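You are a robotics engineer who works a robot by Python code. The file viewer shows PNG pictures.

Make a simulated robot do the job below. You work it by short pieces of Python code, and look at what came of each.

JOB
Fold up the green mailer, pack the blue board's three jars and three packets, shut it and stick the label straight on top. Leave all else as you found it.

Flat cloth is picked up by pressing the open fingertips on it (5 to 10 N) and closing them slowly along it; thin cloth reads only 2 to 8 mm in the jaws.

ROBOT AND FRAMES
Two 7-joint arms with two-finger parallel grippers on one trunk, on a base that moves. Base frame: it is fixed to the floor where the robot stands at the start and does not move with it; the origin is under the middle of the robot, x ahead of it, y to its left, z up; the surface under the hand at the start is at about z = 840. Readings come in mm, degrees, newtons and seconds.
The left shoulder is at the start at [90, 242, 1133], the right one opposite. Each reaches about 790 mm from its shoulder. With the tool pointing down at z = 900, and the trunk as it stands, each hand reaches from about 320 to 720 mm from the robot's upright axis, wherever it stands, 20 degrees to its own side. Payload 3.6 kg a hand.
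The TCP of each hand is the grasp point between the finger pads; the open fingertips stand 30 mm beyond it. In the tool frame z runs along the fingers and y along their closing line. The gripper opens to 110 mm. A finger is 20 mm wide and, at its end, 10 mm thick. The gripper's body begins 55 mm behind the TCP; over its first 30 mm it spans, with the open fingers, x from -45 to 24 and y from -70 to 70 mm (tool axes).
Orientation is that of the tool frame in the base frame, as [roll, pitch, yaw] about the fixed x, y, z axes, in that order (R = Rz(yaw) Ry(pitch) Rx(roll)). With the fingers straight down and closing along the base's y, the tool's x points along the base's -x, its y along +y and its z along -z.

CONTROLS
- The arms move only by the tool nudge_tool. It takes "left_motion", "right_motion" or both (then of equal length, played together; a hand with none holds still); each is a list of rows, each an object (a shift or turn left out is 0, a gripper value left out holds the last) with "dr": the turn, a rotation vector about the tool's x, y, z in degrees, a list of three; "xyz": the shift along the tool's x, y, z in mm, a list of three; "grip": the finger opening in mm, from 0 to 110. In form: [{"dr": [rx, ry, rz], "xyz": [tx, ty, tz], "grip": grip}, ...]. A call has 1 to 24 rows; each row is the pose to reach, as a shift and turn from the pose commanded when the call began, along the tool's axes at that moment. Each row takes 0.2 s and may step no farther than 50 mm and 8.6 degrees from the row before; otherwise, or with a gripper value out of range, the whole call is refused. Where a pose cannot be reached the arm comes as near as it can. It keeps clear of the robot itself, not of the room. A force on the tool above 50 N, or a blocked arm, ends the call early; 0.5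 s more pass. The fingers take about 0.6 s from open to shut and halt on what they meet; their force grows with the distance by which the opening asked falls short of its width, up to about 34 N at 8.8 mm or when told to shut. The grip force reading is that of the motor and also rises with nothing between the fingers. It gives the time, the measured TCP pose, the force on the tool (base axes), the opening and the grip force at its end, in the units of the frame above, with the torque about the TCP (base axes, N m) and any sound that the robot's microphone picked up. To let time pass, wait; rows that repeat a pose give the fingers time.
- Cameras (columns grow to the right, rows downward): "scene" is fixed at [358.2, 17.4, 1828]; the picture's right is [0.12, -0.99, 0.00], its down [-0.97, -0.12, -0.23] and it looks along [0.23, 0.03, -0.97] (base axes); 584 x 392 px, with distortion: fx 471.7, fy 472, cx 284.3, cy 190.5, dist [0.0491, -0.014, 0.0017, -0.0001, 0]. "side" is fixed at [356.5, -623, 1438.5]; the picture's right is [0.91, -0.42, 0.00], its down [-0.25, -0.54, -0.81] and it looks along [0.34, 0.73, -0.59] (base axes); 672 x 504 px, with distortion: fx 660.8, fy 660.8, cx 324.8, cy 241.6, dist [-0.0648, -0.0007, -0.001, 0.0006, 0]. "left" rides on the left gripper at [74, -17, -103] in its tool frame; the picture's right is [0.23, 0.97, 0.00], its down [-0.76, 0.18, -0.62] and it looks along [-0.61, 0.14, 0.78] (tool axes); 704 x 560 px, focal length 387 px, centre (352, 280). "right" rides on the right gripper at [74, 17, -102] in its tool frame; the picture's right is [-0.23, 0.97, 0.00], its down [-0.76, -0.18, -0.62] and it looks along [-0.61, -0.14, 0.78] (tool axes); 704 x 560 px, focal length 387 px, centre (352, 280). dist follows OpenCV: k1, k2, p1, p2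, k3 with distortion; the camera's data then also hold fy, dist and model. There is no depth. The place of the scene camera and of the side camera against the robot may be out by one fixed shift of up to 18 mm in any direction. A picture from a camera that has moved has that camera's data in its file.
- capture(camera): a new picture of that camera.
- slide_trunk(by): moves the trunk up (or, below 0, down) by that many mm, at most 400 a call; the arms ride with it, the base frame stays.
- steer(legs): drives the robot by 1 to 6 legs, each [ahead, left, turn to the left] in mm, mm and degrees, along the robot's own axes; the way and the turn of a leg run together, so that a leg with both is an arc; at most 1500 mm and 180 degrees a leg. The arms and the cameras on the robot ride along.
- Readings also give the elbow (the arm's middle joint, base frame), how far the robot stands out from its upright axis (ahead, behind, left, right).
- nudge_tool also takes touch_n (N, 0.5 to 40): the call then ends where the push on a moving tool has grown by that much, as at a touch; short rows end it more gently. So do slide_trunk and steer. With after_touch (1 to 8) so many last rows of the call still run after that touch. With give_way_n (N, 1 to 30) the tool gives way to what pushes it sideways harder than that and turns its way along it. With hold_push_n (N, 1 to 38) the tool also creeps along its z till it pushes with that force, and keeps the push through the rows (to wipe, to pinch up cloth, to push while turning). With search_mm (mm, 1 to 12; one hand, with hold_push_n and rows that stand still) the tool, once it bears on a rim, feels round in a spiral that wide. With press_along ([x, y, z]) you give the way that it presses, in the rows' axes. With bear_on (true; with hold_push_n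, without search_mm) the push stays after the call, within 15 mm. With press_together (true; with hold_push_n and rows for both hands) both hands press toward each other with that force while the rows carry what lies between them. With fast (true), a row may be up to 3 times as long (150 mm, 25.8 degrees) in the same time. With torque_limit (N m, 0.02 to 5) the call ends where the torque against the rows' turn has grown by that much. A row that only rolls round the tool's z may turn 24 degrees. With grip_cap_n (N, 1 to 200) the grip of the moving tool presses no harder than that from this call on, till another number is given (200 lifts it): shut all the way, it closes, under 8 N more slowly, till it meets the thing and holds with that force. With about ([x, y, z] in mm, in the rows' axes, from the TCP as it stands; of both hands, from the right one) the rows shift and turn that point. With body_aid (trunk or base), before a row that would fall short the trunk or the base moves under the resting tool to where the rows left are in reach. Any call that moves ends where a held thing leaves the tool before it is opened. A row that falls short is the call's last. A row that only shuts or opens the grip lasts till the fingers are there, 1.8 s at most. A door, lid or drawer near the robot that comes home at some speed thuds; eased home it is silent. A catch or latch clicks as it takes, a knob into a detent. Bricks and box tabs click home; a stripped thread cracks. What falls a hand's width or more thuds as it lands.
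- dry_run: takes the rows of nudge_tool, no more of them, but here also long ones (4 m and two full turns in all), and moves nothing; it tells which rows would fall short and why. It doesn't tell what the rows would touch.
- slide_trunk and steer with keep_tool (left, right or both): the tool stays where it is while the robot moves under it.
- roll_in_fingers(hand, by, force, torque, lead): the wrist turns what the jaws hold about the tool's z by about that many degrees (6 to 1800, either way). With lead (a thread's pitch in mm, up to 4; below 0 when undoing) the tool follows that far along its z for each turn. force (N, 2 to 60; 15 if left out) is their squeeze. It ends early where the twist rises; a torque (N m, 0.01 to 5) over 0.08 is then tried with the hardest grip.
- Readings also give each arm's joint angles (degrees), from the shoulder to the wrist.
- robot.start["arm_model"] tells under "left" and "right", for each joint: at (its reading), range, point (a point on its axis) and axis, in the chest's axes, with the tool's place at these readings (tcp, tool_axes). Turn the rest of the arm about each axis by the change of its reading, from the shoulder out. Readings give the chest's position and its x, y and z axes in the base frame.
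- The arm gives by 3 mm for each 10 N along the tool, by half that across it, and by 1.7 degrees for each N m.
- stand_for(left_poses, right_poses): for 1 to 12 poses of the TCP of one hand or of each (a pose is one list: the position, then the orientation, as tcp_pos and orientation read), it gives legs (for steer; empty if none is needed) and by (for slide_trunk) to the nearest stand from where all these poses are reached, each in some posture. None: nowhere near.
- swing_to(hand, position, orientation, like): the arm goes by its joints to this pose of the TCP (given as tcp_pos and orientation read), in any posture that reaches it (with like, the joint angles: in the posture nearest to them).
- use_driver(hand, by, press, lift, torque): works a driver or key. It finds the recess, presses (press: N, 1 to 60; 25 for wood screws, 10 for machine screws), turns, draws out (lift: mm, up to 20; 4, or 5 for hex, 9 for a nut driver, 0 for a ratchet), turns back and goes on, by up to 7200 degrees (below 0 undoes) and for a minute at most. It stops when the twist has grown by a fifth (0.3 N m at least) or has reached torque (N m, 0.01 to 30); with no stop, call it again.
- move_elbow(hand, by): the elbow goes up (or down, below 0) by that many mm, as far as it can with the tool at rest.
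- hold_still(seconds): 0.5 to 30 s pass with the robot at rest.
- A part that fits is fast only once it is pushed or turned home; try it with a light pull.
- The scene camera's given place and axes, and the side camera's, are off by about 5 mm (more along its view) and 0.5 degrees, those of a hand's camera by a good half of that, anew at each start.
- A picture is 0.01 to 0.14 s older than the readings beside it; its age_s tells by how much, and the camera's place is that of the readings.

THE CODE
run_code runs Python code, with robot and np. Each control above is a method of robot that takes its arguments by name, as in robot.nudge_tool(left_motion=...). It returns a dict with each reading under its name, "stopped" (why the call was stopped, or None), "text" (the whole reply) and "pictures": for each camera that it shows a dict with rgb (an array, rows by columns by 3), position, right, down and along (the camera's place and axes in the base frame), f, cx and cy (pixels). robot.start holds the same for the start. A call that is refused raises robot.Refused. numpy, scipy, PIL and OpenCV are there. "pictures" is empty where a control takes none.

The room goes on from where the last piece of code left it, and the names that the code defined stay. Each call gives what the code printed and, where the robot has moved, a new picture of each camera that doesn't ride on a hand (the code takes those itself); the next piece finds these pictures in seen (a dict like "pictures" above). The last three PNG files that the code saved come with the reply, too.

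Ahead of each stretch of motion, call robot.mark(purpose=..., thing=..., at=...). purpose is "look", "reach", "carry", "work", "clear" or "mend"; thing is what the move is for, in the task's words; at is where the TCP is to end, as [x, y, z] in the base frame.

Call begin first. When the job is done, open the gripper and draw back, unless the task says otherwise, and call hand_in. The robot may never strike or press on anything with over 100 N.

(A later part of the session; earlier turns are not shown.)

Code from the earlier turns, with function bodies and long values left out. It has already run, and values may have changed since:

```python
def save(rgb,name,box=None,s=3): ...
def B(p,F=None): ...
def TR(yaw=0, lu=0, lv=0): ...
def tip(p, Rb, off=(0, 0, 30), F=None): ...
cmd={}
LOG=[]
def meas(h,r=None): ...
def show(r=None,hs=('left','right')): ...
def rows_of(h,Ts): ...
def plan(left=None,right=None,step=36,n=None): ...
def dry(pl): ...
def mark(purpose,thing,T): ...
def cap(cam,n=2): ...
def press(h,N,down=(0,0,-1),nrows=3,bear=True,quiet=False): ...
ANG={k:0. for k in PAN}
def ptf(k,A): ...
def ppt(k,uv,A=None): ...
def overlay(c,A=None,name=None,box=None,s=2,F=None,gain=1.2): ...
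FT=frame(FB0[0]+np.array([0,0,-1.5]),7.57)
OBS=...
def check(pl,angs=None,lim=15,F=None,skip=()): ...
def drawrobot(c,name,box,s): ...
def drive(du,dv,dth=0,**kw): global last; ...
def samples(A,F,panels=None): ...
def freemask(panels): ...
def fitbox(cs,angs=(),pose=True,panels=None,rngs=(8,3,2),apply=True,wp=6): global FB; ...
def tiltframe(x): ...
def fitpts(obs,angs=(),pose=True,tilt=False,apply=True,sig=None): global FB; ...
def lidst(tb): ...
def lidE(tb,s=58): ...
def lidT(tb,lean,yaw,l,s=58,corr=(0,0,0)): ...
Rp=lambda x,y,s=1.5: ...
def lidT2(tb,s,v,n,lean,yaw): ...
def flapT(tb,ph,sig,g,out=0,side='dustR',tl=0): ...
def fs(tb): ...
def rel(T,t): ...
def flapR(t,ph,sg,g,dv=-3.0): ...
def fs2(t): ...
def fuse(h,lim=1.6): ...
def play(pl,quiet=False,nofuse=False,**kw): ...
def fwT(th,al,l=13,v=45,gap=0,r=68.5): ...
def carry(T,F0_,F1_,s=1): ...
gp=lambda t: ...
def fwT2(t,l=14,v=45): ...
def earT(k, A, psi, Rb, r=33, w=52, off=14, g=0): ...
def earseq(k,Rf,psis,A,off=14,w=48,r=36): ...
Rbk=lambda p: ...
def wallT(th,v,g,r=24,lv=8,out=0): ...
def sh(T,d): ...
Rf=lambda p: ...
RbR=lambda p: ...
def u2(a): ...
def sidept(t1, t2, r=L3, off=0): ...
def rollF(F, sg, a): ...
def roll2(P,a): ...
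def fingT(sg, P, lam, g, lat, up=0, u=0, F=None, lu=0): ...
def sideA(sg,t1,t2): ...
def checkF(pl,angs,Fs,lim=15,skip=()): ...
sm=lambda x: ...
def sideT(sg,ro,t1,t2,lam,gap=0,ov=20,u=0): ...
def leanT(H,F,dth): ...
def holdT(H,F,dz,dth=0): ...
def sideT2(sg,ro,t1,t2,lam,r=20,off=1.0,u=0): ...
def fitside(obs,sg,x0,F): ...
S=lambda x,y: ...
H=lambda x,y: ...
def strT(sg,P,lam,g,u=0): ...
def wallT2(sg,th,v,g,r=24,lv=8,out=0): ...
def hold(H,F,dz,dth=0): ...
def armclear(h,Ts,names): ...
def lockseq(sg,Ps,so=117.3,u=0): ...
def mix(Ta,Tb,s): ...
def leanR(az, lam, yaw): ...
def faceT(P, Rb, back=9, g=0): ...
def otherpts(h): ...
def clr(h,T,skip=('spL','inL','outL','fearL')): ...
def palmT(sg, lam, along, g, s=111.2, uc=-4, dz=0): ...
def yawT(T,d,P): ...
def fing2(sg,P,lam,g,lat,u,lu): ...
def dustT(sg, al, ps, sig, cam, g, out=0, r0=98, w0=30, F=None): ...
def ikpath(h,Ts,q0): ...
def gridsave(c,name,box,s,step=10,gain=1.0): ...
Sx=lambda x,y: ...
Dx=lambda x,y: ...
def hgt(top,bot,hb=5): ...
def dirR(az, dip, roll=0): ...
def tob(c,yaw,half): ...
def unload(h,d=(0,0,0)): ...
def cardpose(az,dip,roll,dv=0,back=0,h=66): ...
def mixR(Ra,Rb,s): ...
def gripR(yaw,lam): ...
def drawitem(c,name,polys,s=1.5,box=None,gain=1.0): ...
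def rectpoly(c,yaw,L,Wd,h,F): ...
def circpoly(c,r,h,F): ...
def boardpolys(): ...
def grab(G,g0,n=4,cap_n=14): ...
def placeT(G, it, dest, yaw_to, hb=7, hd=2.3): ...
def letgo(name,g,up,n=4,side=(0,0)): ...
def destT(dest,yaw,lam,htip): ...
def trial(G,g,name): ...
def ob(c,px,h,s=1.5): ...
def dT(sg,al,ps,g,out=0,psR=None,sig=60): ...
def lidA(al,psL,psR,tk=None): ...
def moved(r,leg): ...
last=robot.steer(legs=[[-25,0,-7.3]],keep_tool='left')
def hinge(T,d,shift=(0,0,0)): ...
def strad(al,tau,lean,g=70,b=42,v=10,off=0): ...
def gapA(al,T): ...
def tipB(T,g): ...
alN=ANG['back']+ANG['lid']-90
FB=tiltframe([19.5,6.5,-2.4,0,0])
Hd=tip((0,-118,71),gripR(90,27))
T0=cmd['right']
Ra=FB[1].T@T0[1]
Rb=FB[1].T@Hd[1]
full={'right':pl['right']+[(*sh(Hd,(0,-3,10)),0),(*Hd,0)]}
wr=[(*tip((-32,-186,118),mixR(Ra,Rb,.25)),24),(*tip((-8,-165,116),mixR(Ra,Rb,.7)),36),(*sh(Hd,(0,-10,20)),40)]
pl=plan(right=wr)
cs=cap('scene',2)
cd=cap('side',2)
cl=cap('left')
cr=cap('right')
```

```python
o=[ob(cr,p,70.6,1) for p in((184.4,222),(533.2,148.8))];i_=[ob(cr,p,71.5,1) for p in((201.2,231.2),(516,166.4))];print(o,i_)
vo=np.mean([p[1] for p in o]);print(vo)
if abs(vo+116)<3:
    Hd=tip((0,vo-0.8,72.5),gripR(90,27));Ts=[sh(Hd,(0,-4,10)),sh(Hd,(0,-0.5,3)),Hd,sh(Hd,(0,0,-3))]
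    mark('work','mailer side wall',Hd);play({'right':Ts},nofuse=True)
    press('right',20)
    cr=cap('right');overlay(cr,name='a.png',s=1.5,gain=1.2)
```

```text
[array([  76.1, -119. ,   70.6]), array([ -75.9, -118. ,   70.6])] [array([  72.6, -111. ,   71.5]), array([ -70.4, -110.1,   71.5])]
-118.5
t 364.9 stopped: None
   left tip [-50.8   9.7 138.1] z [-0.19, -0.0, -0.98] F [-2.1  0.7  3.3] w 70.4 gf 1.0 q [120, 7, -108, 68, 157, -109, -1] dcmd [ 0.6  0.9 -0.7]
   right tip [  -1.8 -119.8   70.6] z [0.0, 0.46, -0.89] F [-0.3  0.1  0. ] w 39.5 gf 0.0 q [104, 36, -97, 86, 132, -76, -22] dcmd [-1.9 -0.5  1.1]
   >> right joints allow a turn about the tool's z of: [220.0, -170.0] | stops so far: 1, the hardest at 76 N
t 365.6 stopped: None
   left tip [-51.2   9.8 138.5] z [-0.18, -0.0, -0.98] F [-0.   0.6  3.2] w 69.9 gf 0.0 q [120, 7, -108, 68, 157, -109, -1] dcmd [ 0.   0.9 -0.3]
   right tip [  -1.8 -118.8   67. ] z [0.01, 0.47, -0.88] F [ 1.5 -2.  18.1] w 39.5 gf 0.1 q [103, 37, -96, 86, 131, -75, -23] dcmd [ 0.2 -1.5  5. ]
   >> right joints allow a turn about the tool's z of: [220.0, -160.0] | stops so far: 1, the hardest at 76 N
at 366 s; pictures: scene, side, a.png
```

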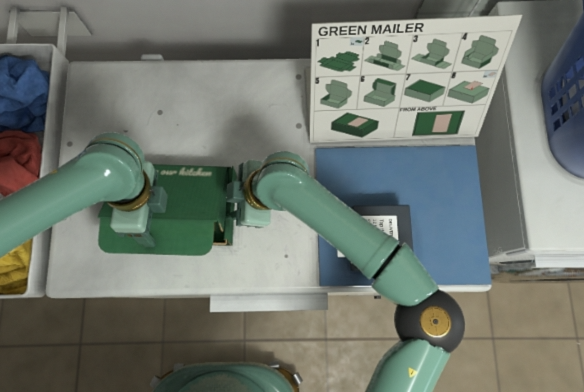

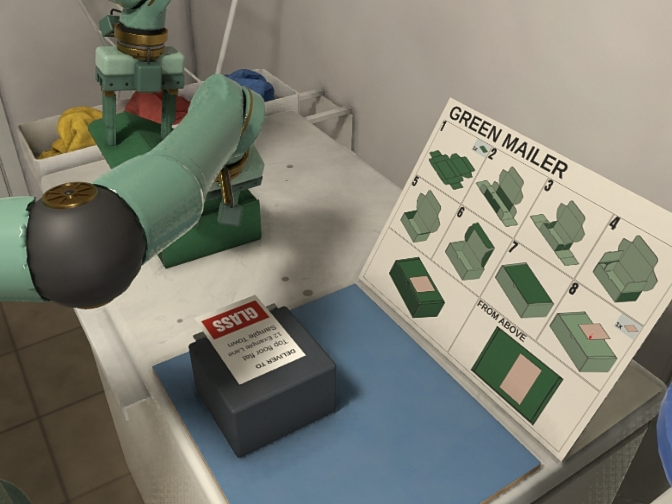

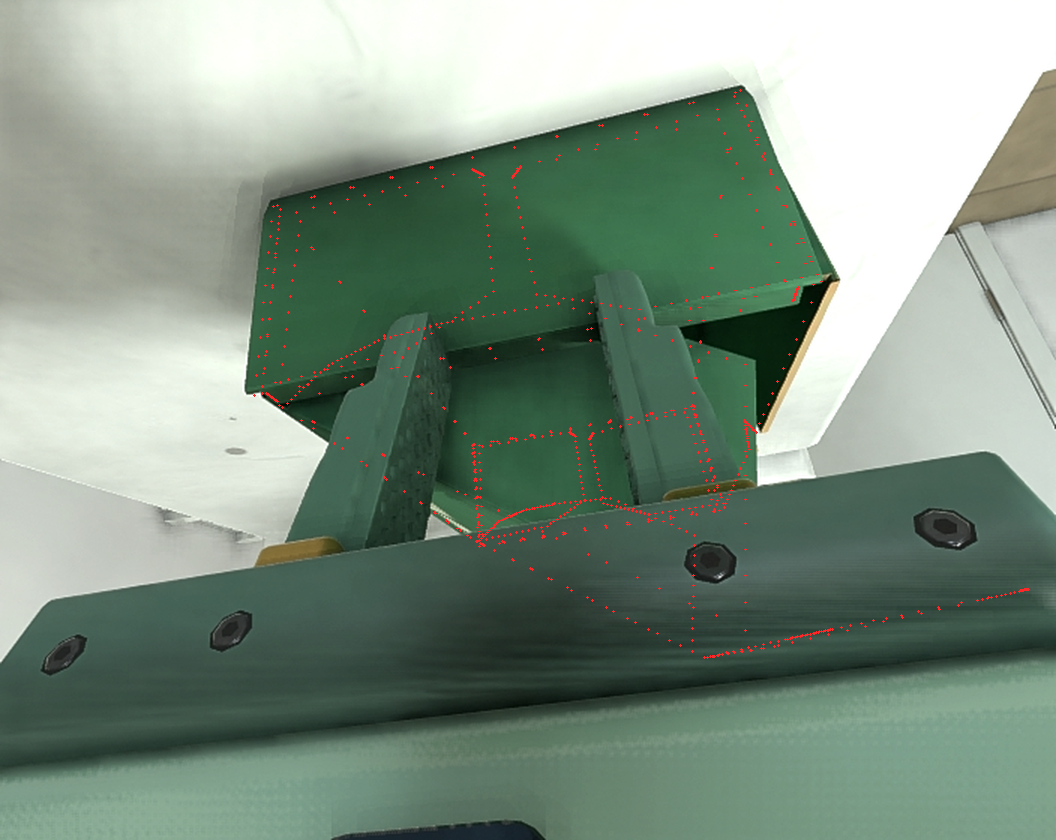

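```python
from scipy.optimize import brentq
alN=ANG['back']+ANG['lid']-90
def stradG(al,tau,gap,b=38.5,off=-3.8,g=70,v=8.8):
    l=brentq(lambda l:gapA(al,strad(al,tau,l,g,b,v,off))[0]-gap,-25,40,xtol=.05);return strad(al,tau,l,g,b,v,off),l
Ts=[];angs=[]
for t,off,gp,al in((43,-2.4,1.5,56.4),(50,-2.9,1.5,56.4),(58,-3.3,1,56.4),(66,-3.5,1,56.4),(74,-3.6,1,56.4),(82,-3.7,1,56.5),(90,-3.8,0.5,56.7),(97,-3.9,0,57),(102,-4,-0.5,57.3),(104,-4,-1,57.5)):
    T,l=stradG(al,t,gp,off=off);Ts.append(T);angs.append({'lid':90+al-ANG['back'],'tuck':t});print(t,round(l,1),gapA(al,T))
check({'left':Ts},angs,lim=12);print(rows_of('left',Ts[:1]))
mark('work','mailer tuck flap',Ts[-1]);play({'left':Ts},nofuse=True);ANG.update(angs[-1])
cs=cap('scene',2);cd=cap('side',2);cl=cap('left');cr=cap('right')
overlay(cl,name='a.png',s=1.5,gain=1.2);overlay(cr,name='b.png',s=1.5,gain=1.2);overlay(cs,name='c.png',box=(70,150,260,280),s=5.5,gain=1.3)
```

```text
43 -8.4 (np.float64(1.5), np.float64(109.5))
50 -5.2 (np.float64(1.5), np.float64(107.4))
58 -2.7 (np.float64(1.0), np.float64(104.1))
66 -0.4 (np.float64(1.0), np.float64(100.5))
74 1.2 (np.float64(1.0), np.float64(96.3))
82 2.0 (np.float64(1.0), np.float64(91.4))
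90 1.7 (np.float64(0.5), np.float64(85.6))
97 0.9 (np.float64(-0.0), np.float64(80.0))
102 -0.0 (np.float64(-0.5), np.float64(75.8))
104 -0.7 (np.float64(-1.0), np.float64(74.0))
CHECK n=10: left/f+/lid 0@9; left/f-/tuck -0@0; right/f+/fearR 2@0; right/f+/dustR 3@0; right/f+/outR 1@0; right/f+/spR 0@0; right/f+/inR 0@0; right/f-/bearR 4@0; right/f-/dustR 4@0; right/f-/outR 1@0; right/f-/spR 0@0; right/f-/inR 1@0; left/f-/lid 10@9 {'left': [117, 8, -107, 72, 141, -98, -3]}
[{'xyz': [-0.17044018167974426, -0.031005832234236655, 1.3903266516350468], 'dr': [-2.1333183863290355, 0.016390371924014928, 0.09864992016937595], 'grip': 70.0}]
t 367.9 stopped: None
   left tip [-25.5   9.6 111.2] z [-0.02, -0.0, -1.0] F [-4.7  0.1  3.5] w 70.8 gf 2.4 q [118, 8, -107, 72, 141, -99, -2] dcmd [-2.   0.8  1.6]
   right tip [  -1.9 -118.7   66.9] z [0.01, 0.47, -0.88] F [ 1.5 -1.9 18.2] w 39.5 gf 0.1 q [103, 37, -96, 86, 131, -74, -23] dcmd [ 0.1 -1.5  4.9]
   >> left joints allow a turn about the tool's z of: [210.0, -190.0] | stops so far: 1, the hardest at 76 N
at 368 s; pictures: scene, side, a.png, b.png, c.png
```

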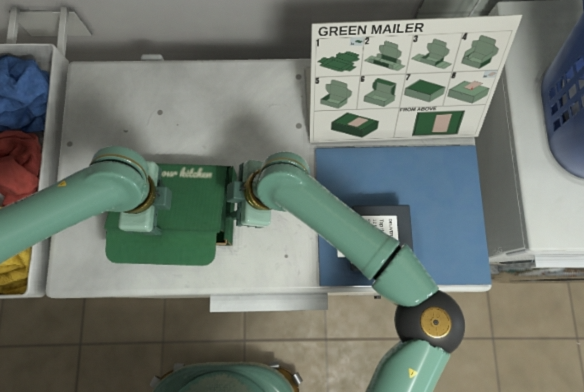

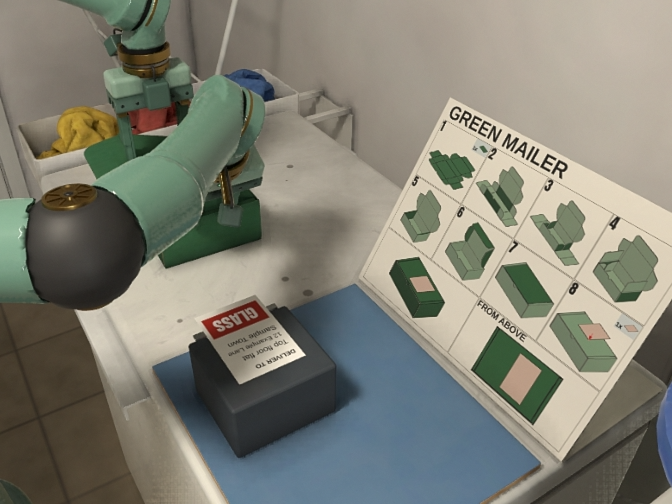

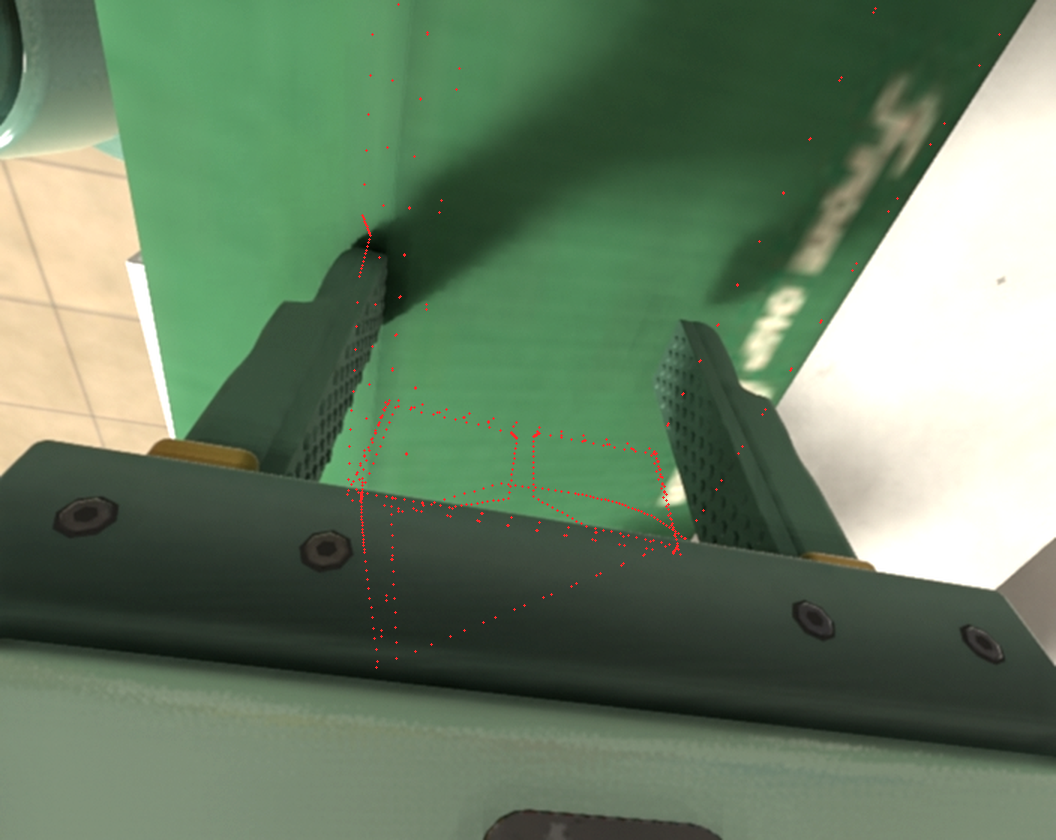

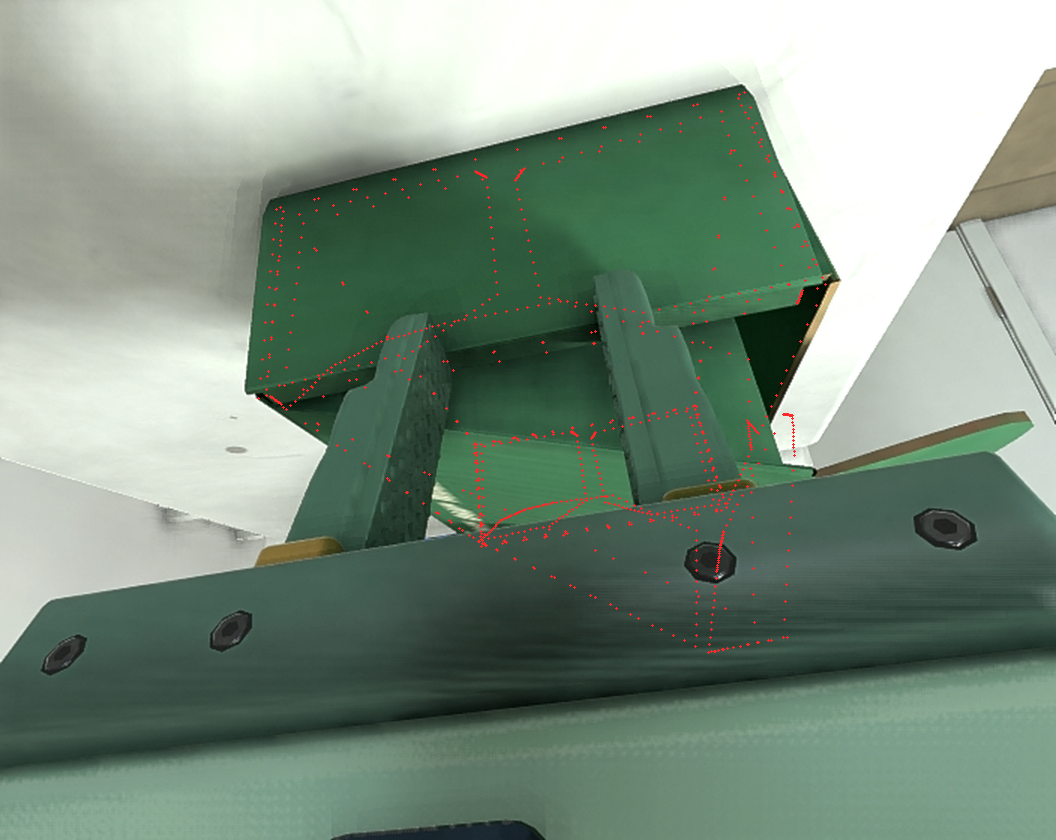

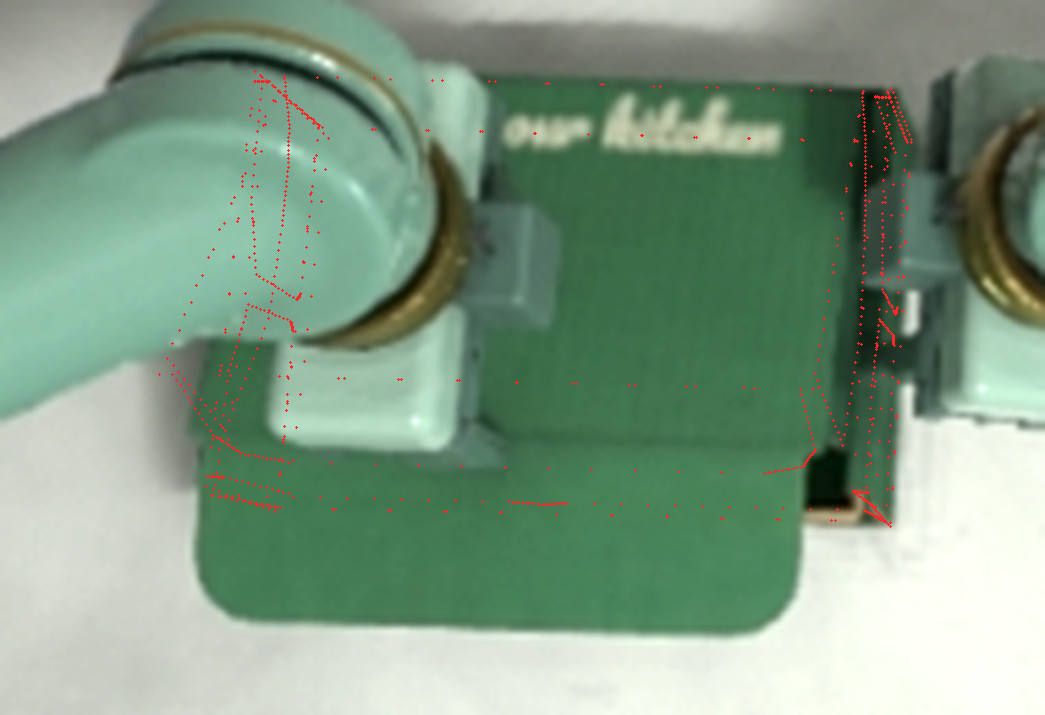

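```python
ANG.update(lid=73,tuck=18);fitbox([cs,cl,cr],angs=('lid','tuck'),pose=False,panels=['lid','tuck'])
print(tipB(meas('left'),70.8))
T0=cmd['left'];Ts=[(*sh(T0,d),70) for d in((-2,0,3),(-2,0,12),(0,0,25),(3,0,40),(6,0,55),(8,0,67),(9,0,73))]
mark('mend','mailer lid',Ts[-1]);play({'left':Ts})
cs=cap('scene',2);cd=cap('side',2);cl=cap('left');cr=cap('right')
overlay(cl,name='a.png',s=1.5,gain=1.2);overlay(cr,name='b.png',s=1.5,gain=1.2);overlay(cs,name='c.png',box=(70,150,260,280),s=5.5,gain=1.3)
```

```text
fit [29, 11, 2] d [-0.  0. -0.] centre [19.5  6.5] yaw -2.4 {'lid': np.float64(70.9), 'tuck': np.float64(31.3)} rms 0.44
(array([-60.9,   9.6, 111.8]), 'b', np.float64(-1.2), 'off', np.float64(-7.3))
t 370.4 stopped: None
   left tip [-13.8  11.7 181.4] z [-0.01, -0.0, -1.0] F [ 0.1 -0.7  0.6] w 70.2 gf 0.1 q [123, 6, -104, 64, 150, -109, -2] dcmd [ 0.5  2.9 -1.2]
   right tip [  -1.8 -118.6   66.8] z [0.01, 0.47, -0.88] F [ 0.6 -2.1 18.5] w 39.5 gf 0.0 q [103, 37, -96, 86, 131, -74, -23] dcmd [ 0.2 -1.4  4.8]
   >> left joints allow a turn about the tool's z of: [210.0, -180.0] | stops so far: 1, the hardest at 76 N
at 370 s; pictures: scene, side, a.png, b.png, c.png
```

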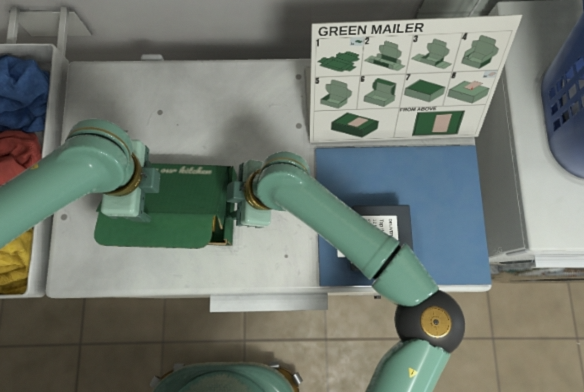

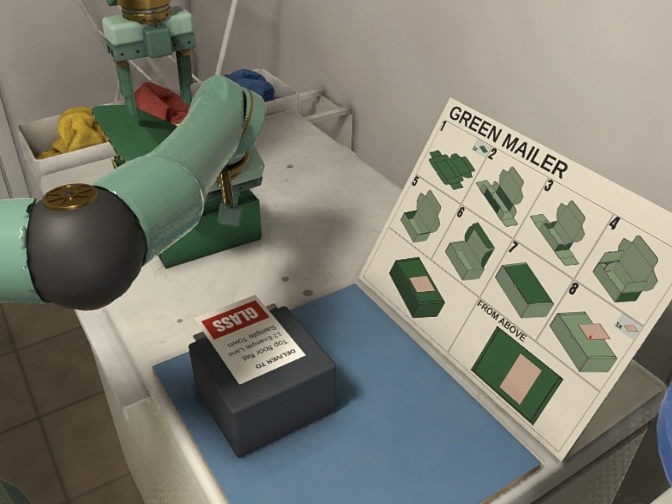

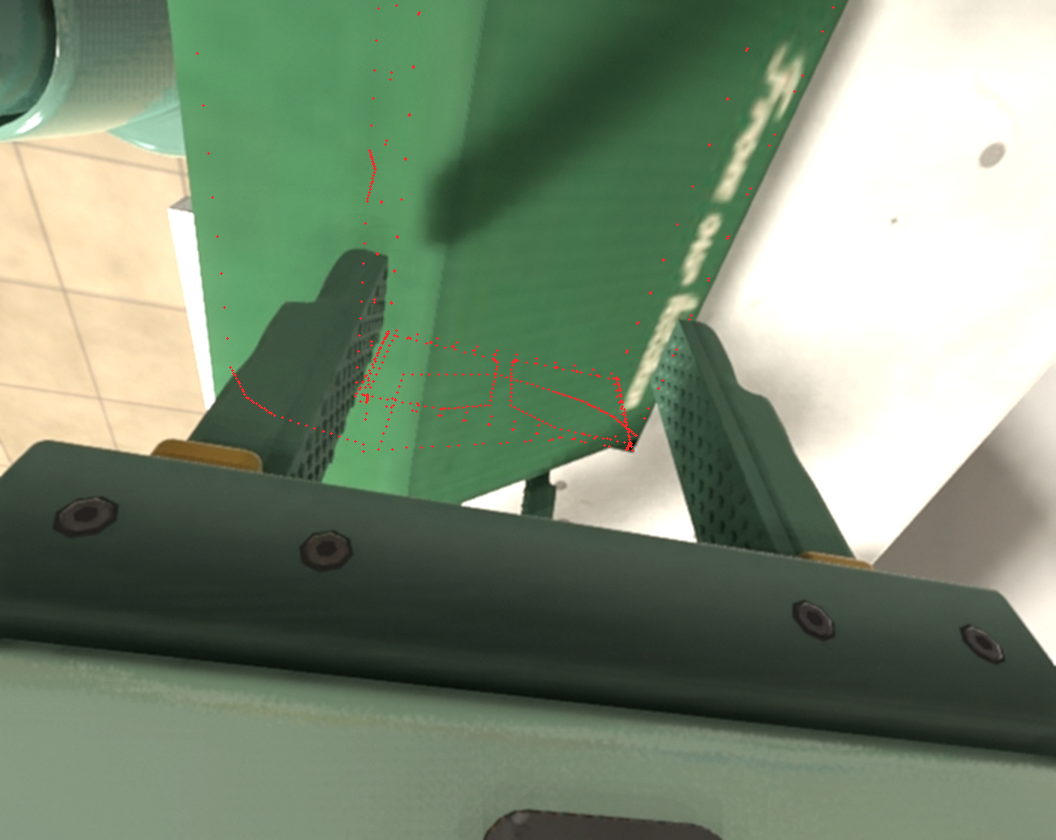

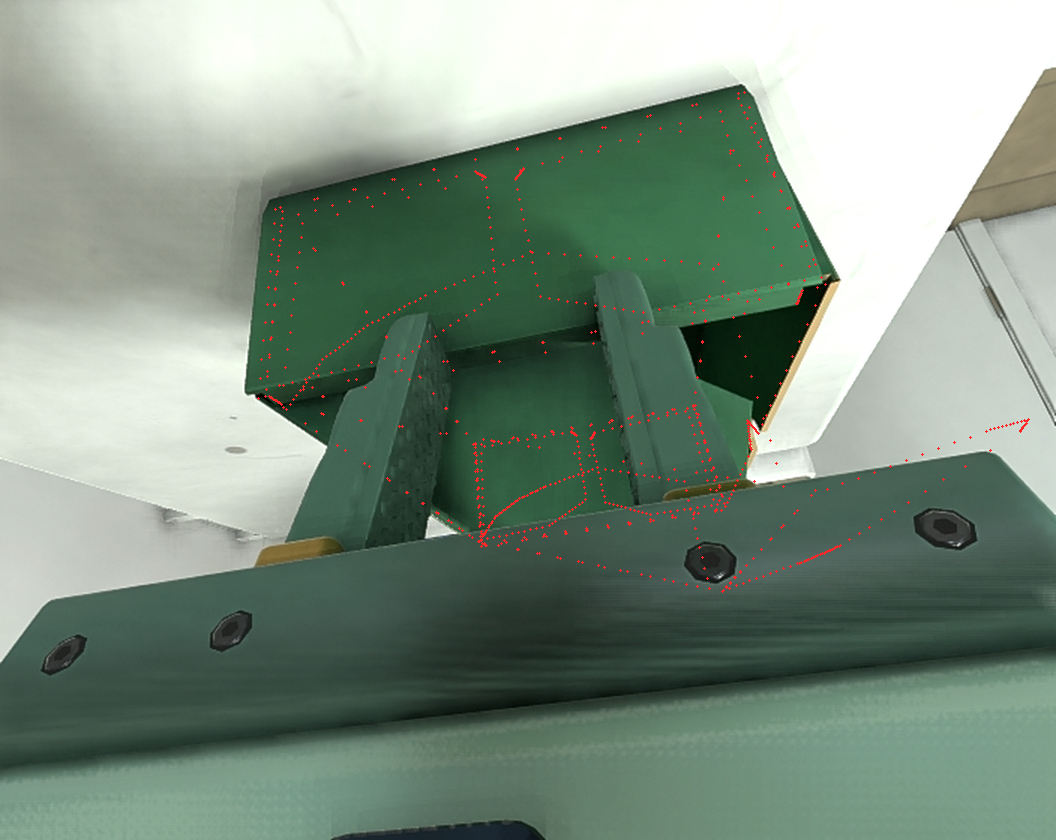

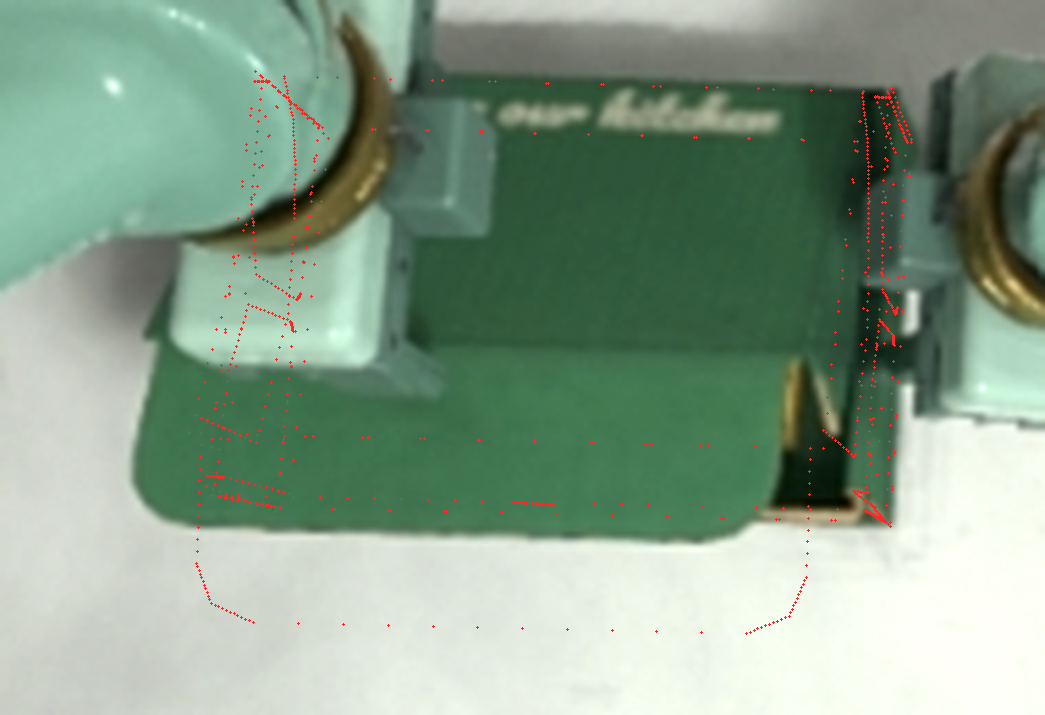

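```python
ANG.update(lid=51.5,tuck=30)
for i in range(2): fitbox([cs,cd,cl],angs=('back','lid','tuck'),pose=False,panels=['lid','tuck','back'],rngs=(6,3,2))
print(ANG['back']+ANG['lid']-90,tipB(meas('left'),70.2))
overlay(cl,name='a.png',s=1.5,gain=1.2);overlay(cd,name='b.png',box=(60,60,300,290),s=4);overlay(cs,name='c.png',box=(70,150,260,280),s=5.5,gain=1.3)
for r in LOG[-12:]: print(r['time'],np.round(FB[1].T@np.array(r['left_contact_force']),1),r.get('left_mean force'),r['left_torque'],r['left_width'],np.round(FB[1].T@np.array(r['right_contact_force']),1))
```

```text
fit [28, 22, 9] d [ 0.  0. -0.] centre [19.5  6.5] yaw -2.4 {'back': np.float64(89.3), 'lid': np.float64(51.8), 'tuck': np.float64(31.0)} rms 0.46
fit [28, 22, 9] d [ 0.  0. -0.] centre [19.5  6.5] yaw -2.4 {'back': np.float64(89.3), 'lid': np.float64(51.8), 'tuck': np.float64(31.0)} rms 0.46
51.103683173760146 (array([-48.9,  11.7, 181.7]), 'b', np.float64(12.8), 'off', np.float64(18.3))
342.2 [ 0.1 -3.1 -0.3] None [-0.02, -0.01, -0.14] 1.9 [-0.2  3.   1.5]
345.7 [0.7 2.8 1.1] None [-0.04, -0.09, 0.06] 1.9 [-0.5 -2.9  1.2]
348.3 [-0.1  2.3  1.5] None [0.02, -0.27, 0.15] 1.9 [ 0.2 -2.8  2.6]
353.7 [ 0.3 -0.3  0.4] None [0.0, -0.01, 0.0] 70.0 [-0.3 -1.9  2.7]
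355.8 [-4.1  0.9  4.1] None [0.01, 0.31, -0.04] 70.7 [ 2.4 -0.4  0.6]
356.6 [-3.6 -0.4 13.8] None [0.05, 0.01, -0.03] 70.7 [ 3.5 -0.5  0.6]
358.6 [-0.6  0.4  1.8] None [-0.02, 0.12, -0.04] 70.4 [0.7 0.5 0.6]
363.7 [-1.7  0.4  2. ] None [0.0, 0.12, 0.03] 70.4 [-0.8 -0.  -0.7]
364.9 [-2.1  0.7  3.3] None [0.03, 0.09, -0.01] 70.4 [-0.3  0.1  0. ]
365.6 [-0.   0.6  3.2] [-0.06, -0.07, 1.85] [0.03, 0.08, -0.01] 69.9 [ 1.5 -2.  18.1]
367.9 [-4.7  0.1  3.5] None [0.02, 0.25, -0.01] 70.8 [ 1.5 -1.9 18.2]
370.4 [ 0.1 -0.7  0.6] None [-0.01, 0.06, -0.04] 70.2 [ 0.6 -2.1 18.5]
at 370 s; pictures: a.png, b.png, c.png
```

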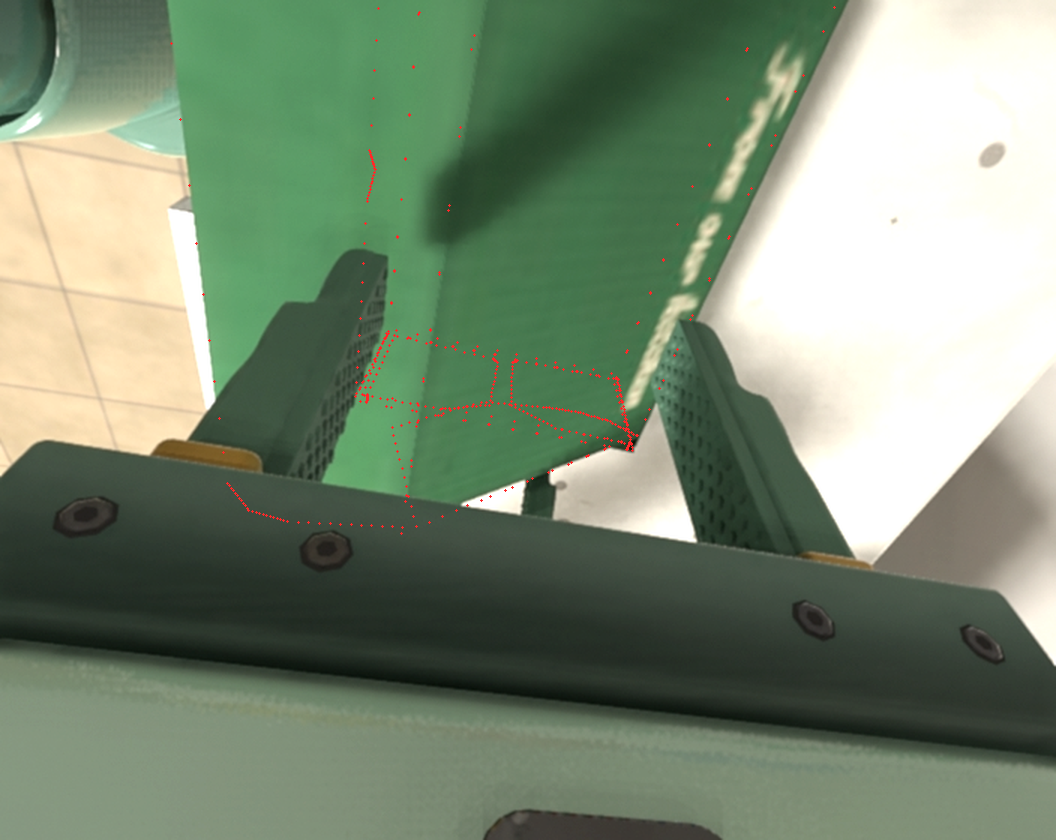

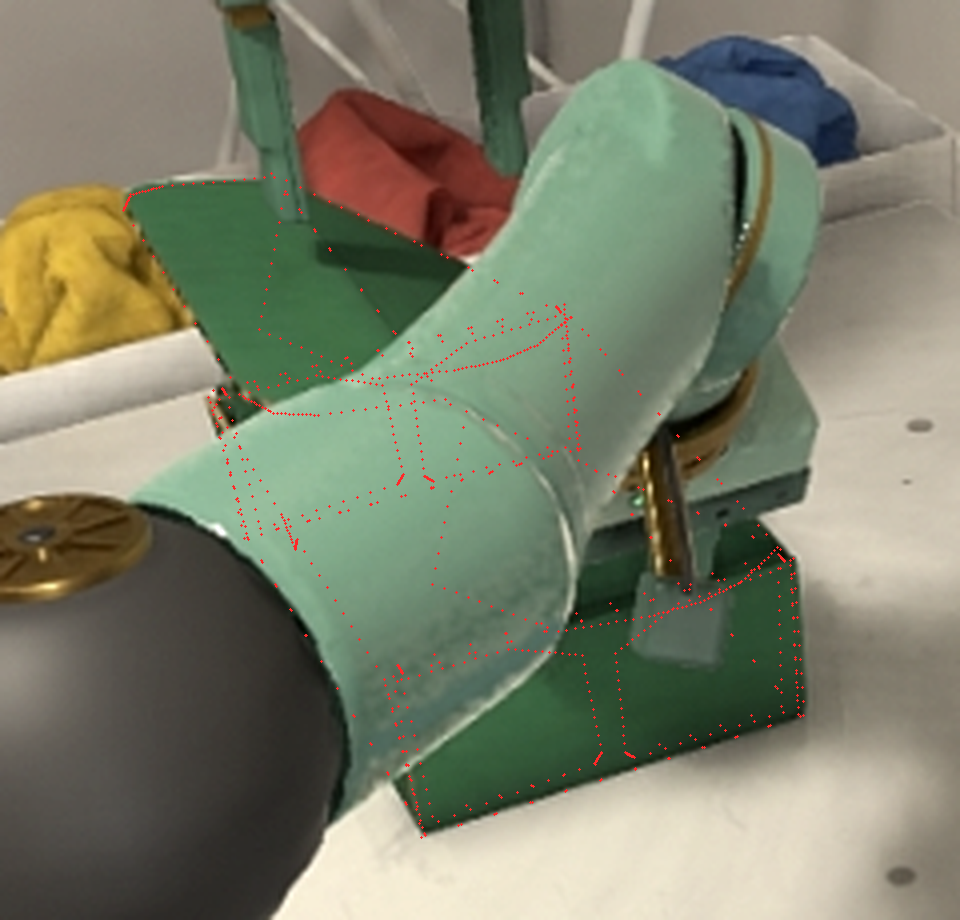

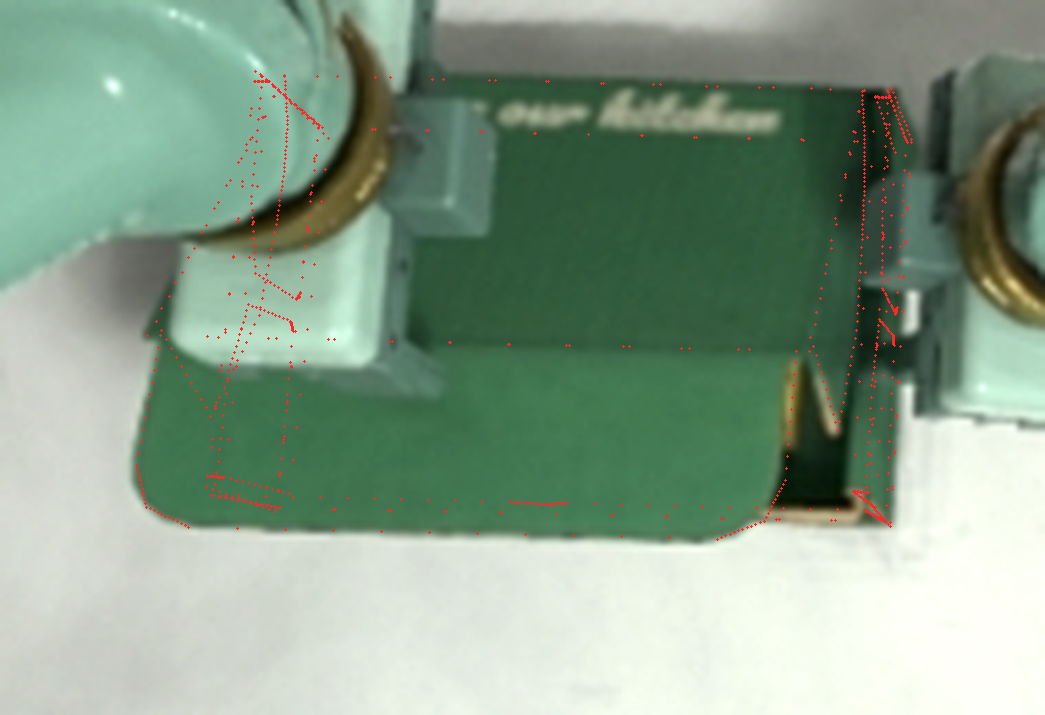

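```python
def ledge(al,tau,lam,dy=0,dz=0,v=8):
    A=dict(ANG);A.update(lid=90+al-ANG['back'],tuck=tau);Rt,t=ptf('tuck',A);E=Rt@np.array([349,v,-1.2])+t
    Rb=TR(-90,-lam,0);z=Rb[:,2];y=Rb[:,1]*np.sign(Rb[0,1]);bp=np.radians(max(al+tau-90-lam,0))
    K=E-z*(6*np.tan(bp)+dz)-y*dy;return (*tip(K+26*z-10.5*y,Rb),0)
alN=ANG['back']+ANG['lid']-90
E0=ledge(alN,31,0,dy=4,dz=8);print(B(E0[0]+E0[1][:,2]*30))
wl=[(*tip((-60,10,190),TR(-90,0,0)),35),(*tip((-108,9,188),TR(-90,0,0)),0),ledge(alN,31,0,dy=9,dz=26),E0]
pl=plan(left=wl,step=28);check(pl,lim=14,skip=('outR','spR','inR','fearR','bearR','dustR'))
seq=[(alN,31,0,0.5,2),(alN,36,0,-.5,0),(50.7,44,2,-.7,-.5),(50.3,53,6,-.8,-.8),(50,62,11,-1,-1),(50,71,15,-1,-1),(50,80,20,-1,-1),(50,88,24,-1,-1),(50,94,26.5,-1,-1),(50,96,27.5,-1,-1)]
Ts=[ledge(*s) for s in seq];check({'left':pl['left']+Ts},[{}]*len(pl['left'])+[{'lid':90+s[0]-ANG['back'],'tuck':s[1]} for s in seq],lim=16,skip=('outR','spR','inR','fearR','bearR','dustR'))
dry({'left':pl['left']+Ts})
mark('mend','mailer tuck flap',E0);play(pl)
cs=cap('scene',2);cd=cap('side',2);cl=cap('left');cr=cap('right')
overlay(cl,name='a.png',s=1.5,gain=1.2);save(cd['rgb'],'b.png',box=(40,40,200,200),s=6)
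```

```text
[-114.1    8.   152.3]
CHECK n=6: left/f+/tuck 3@5 {'left': [127, 15, -105, 96, 143, -96, 12]}
CHECK n=16: right/body/lid 13@10; left/f+/tuck -1@9; left/f-/tuck 11@10; left/f-/front 12@15 {'left': [122, 16, -111, 112, 98, -83, 32]}
DRY: every row is in reach
t 372.2 stopped: None
   left tip [-113.1    6.7  153.7] z [-0.0, 0.0, -1.0] F [-0.1 -0.5  1.9] w 13.7 gf 0.0 q [128, 15, -105, 96, 144, -96, 12] dcmd [ 1.  -1.4  1.4]
   right tip [  -1.8 -118.7   66.8] z [0.01, 0.47, -0.88] F [ 1.1 -1.3 18.8] w 39.5 gf 0.1 q [103, 37, -96, 86, 132, -75, -23] dcmd [ 0.2 -1.5  4.8]
   >> left joints allow a turn about the tool's z of: [230.0, -190.0] | stops so far: 1, the hardest at 76 N
at 373 s; pictures: scene, side, a.png, b.png
```

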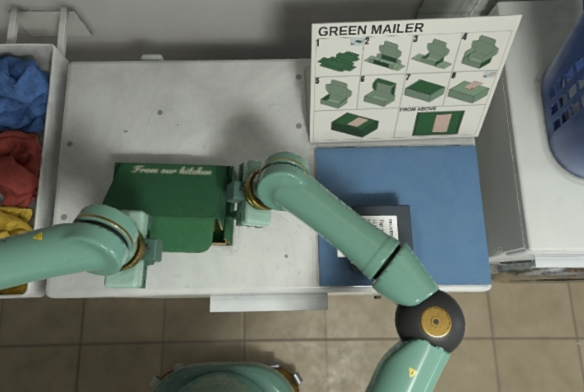

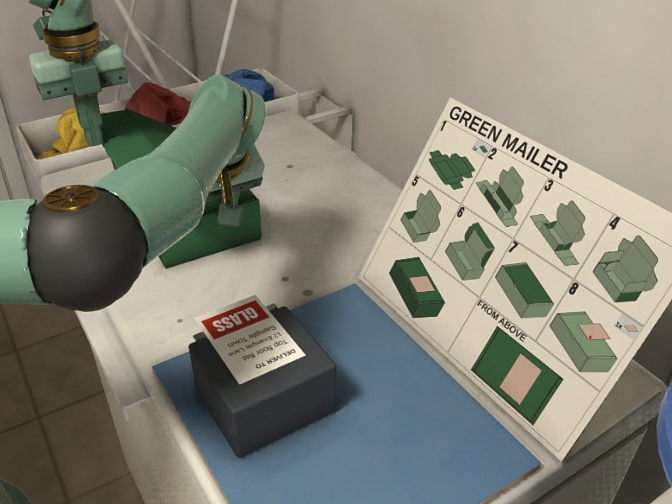

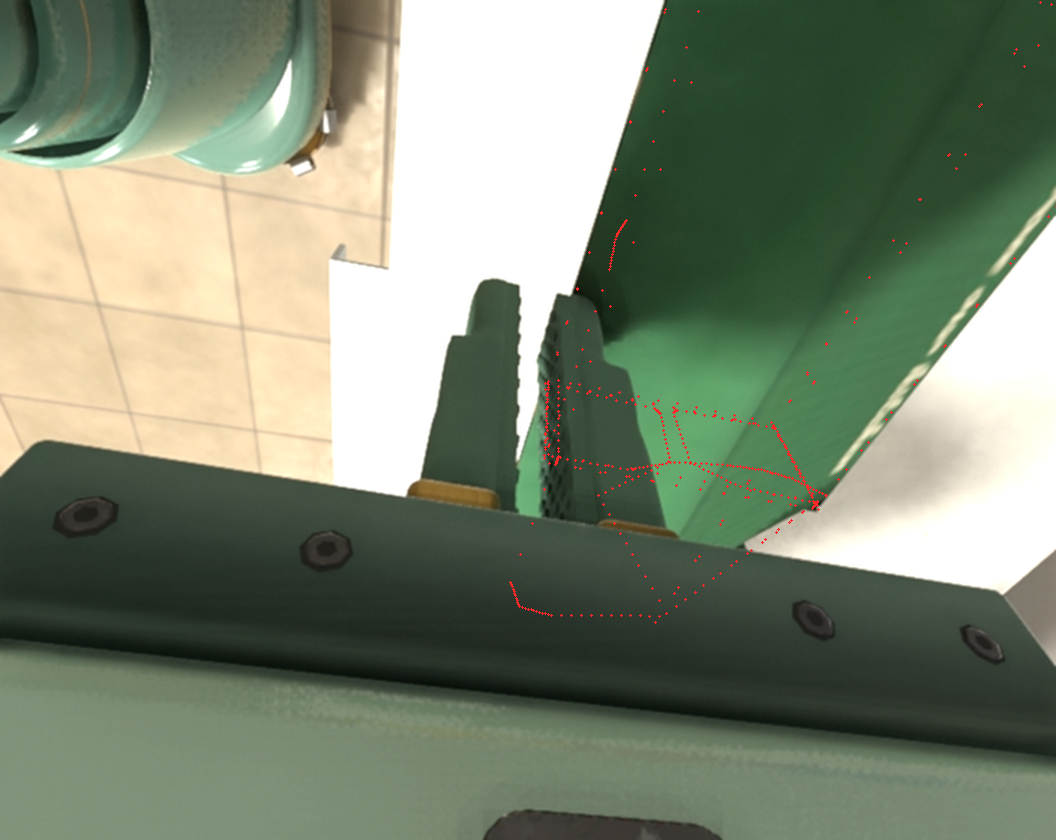

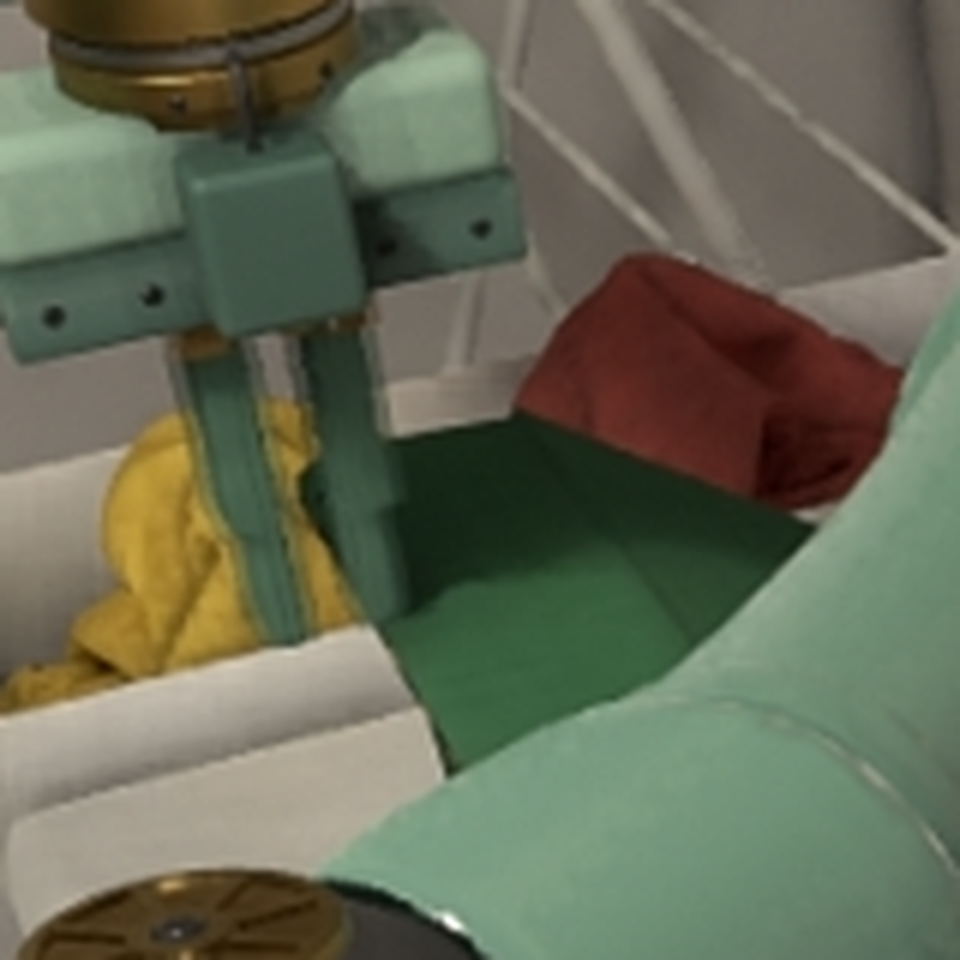

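```python
r=robot.capture(camera='left');print(r['text'])
last.update({k:v for k,v in r.items() if k.startswith(('left_','right_'))})
cs=cap('scene',2);cd=cap('side',2);cl=cap('left');cr=cap('right')
ANG.update(lid=55,tuck=33)
for i in range(2): fitbox([cs,cd,cl],angs=('lid','tuck'),pose=False,panels=['lid','tuck'],rngs=(6,3,2))
overlay(cl,name='a.png',s=1.5,gain=1.2);save(cd['rgb'],'b.png',box=(40,40,200,200),s=6);show()
print(ppt('tuck',(349,8)))
```

```text
taken
fit [10, 14, 6] d [-0.  0. -0.] centre [19.5  6.5] yaw -2.4 {'lid': np.float64(55.6), 'tuck': np.float64(33.4)} rms 0.34
fit [10, 14, 6] d [-0.  0. -0.] centre [19.5  6.5] yaw -2.4 {'lid': np.float64(55.6), 'tuck': np.float64(33.4)} rms 0.34
t 372.2 stopped: None
   left tip [-113.1    6.7  153.7] z [-0.0, 0.0, -1.0] F [-0.1 -0.5  1.9] w 13.7 gf 0.0 q [128, 15, -105, 96, 144, -96, 12] dcmd [ 1.  -1.4  1.4]
   right tip [  -1.8 -118.7   66.8] z [0.01, 0.47, -0.88] F [ 1.1 -1.3 18.8] w 39.5 gf 0.1 q [103, 37, -96, 86, 132, -75, -23] dcmd [ 0.2 -1.5  4.8]
   >> left joints allow a turn about the tool's z of: [230.0, -190.0] | stops so far: 1, the hardest at 76 N
[-106.1    8.   154.9]
at 373 s; pictures: a.png, b.png
```

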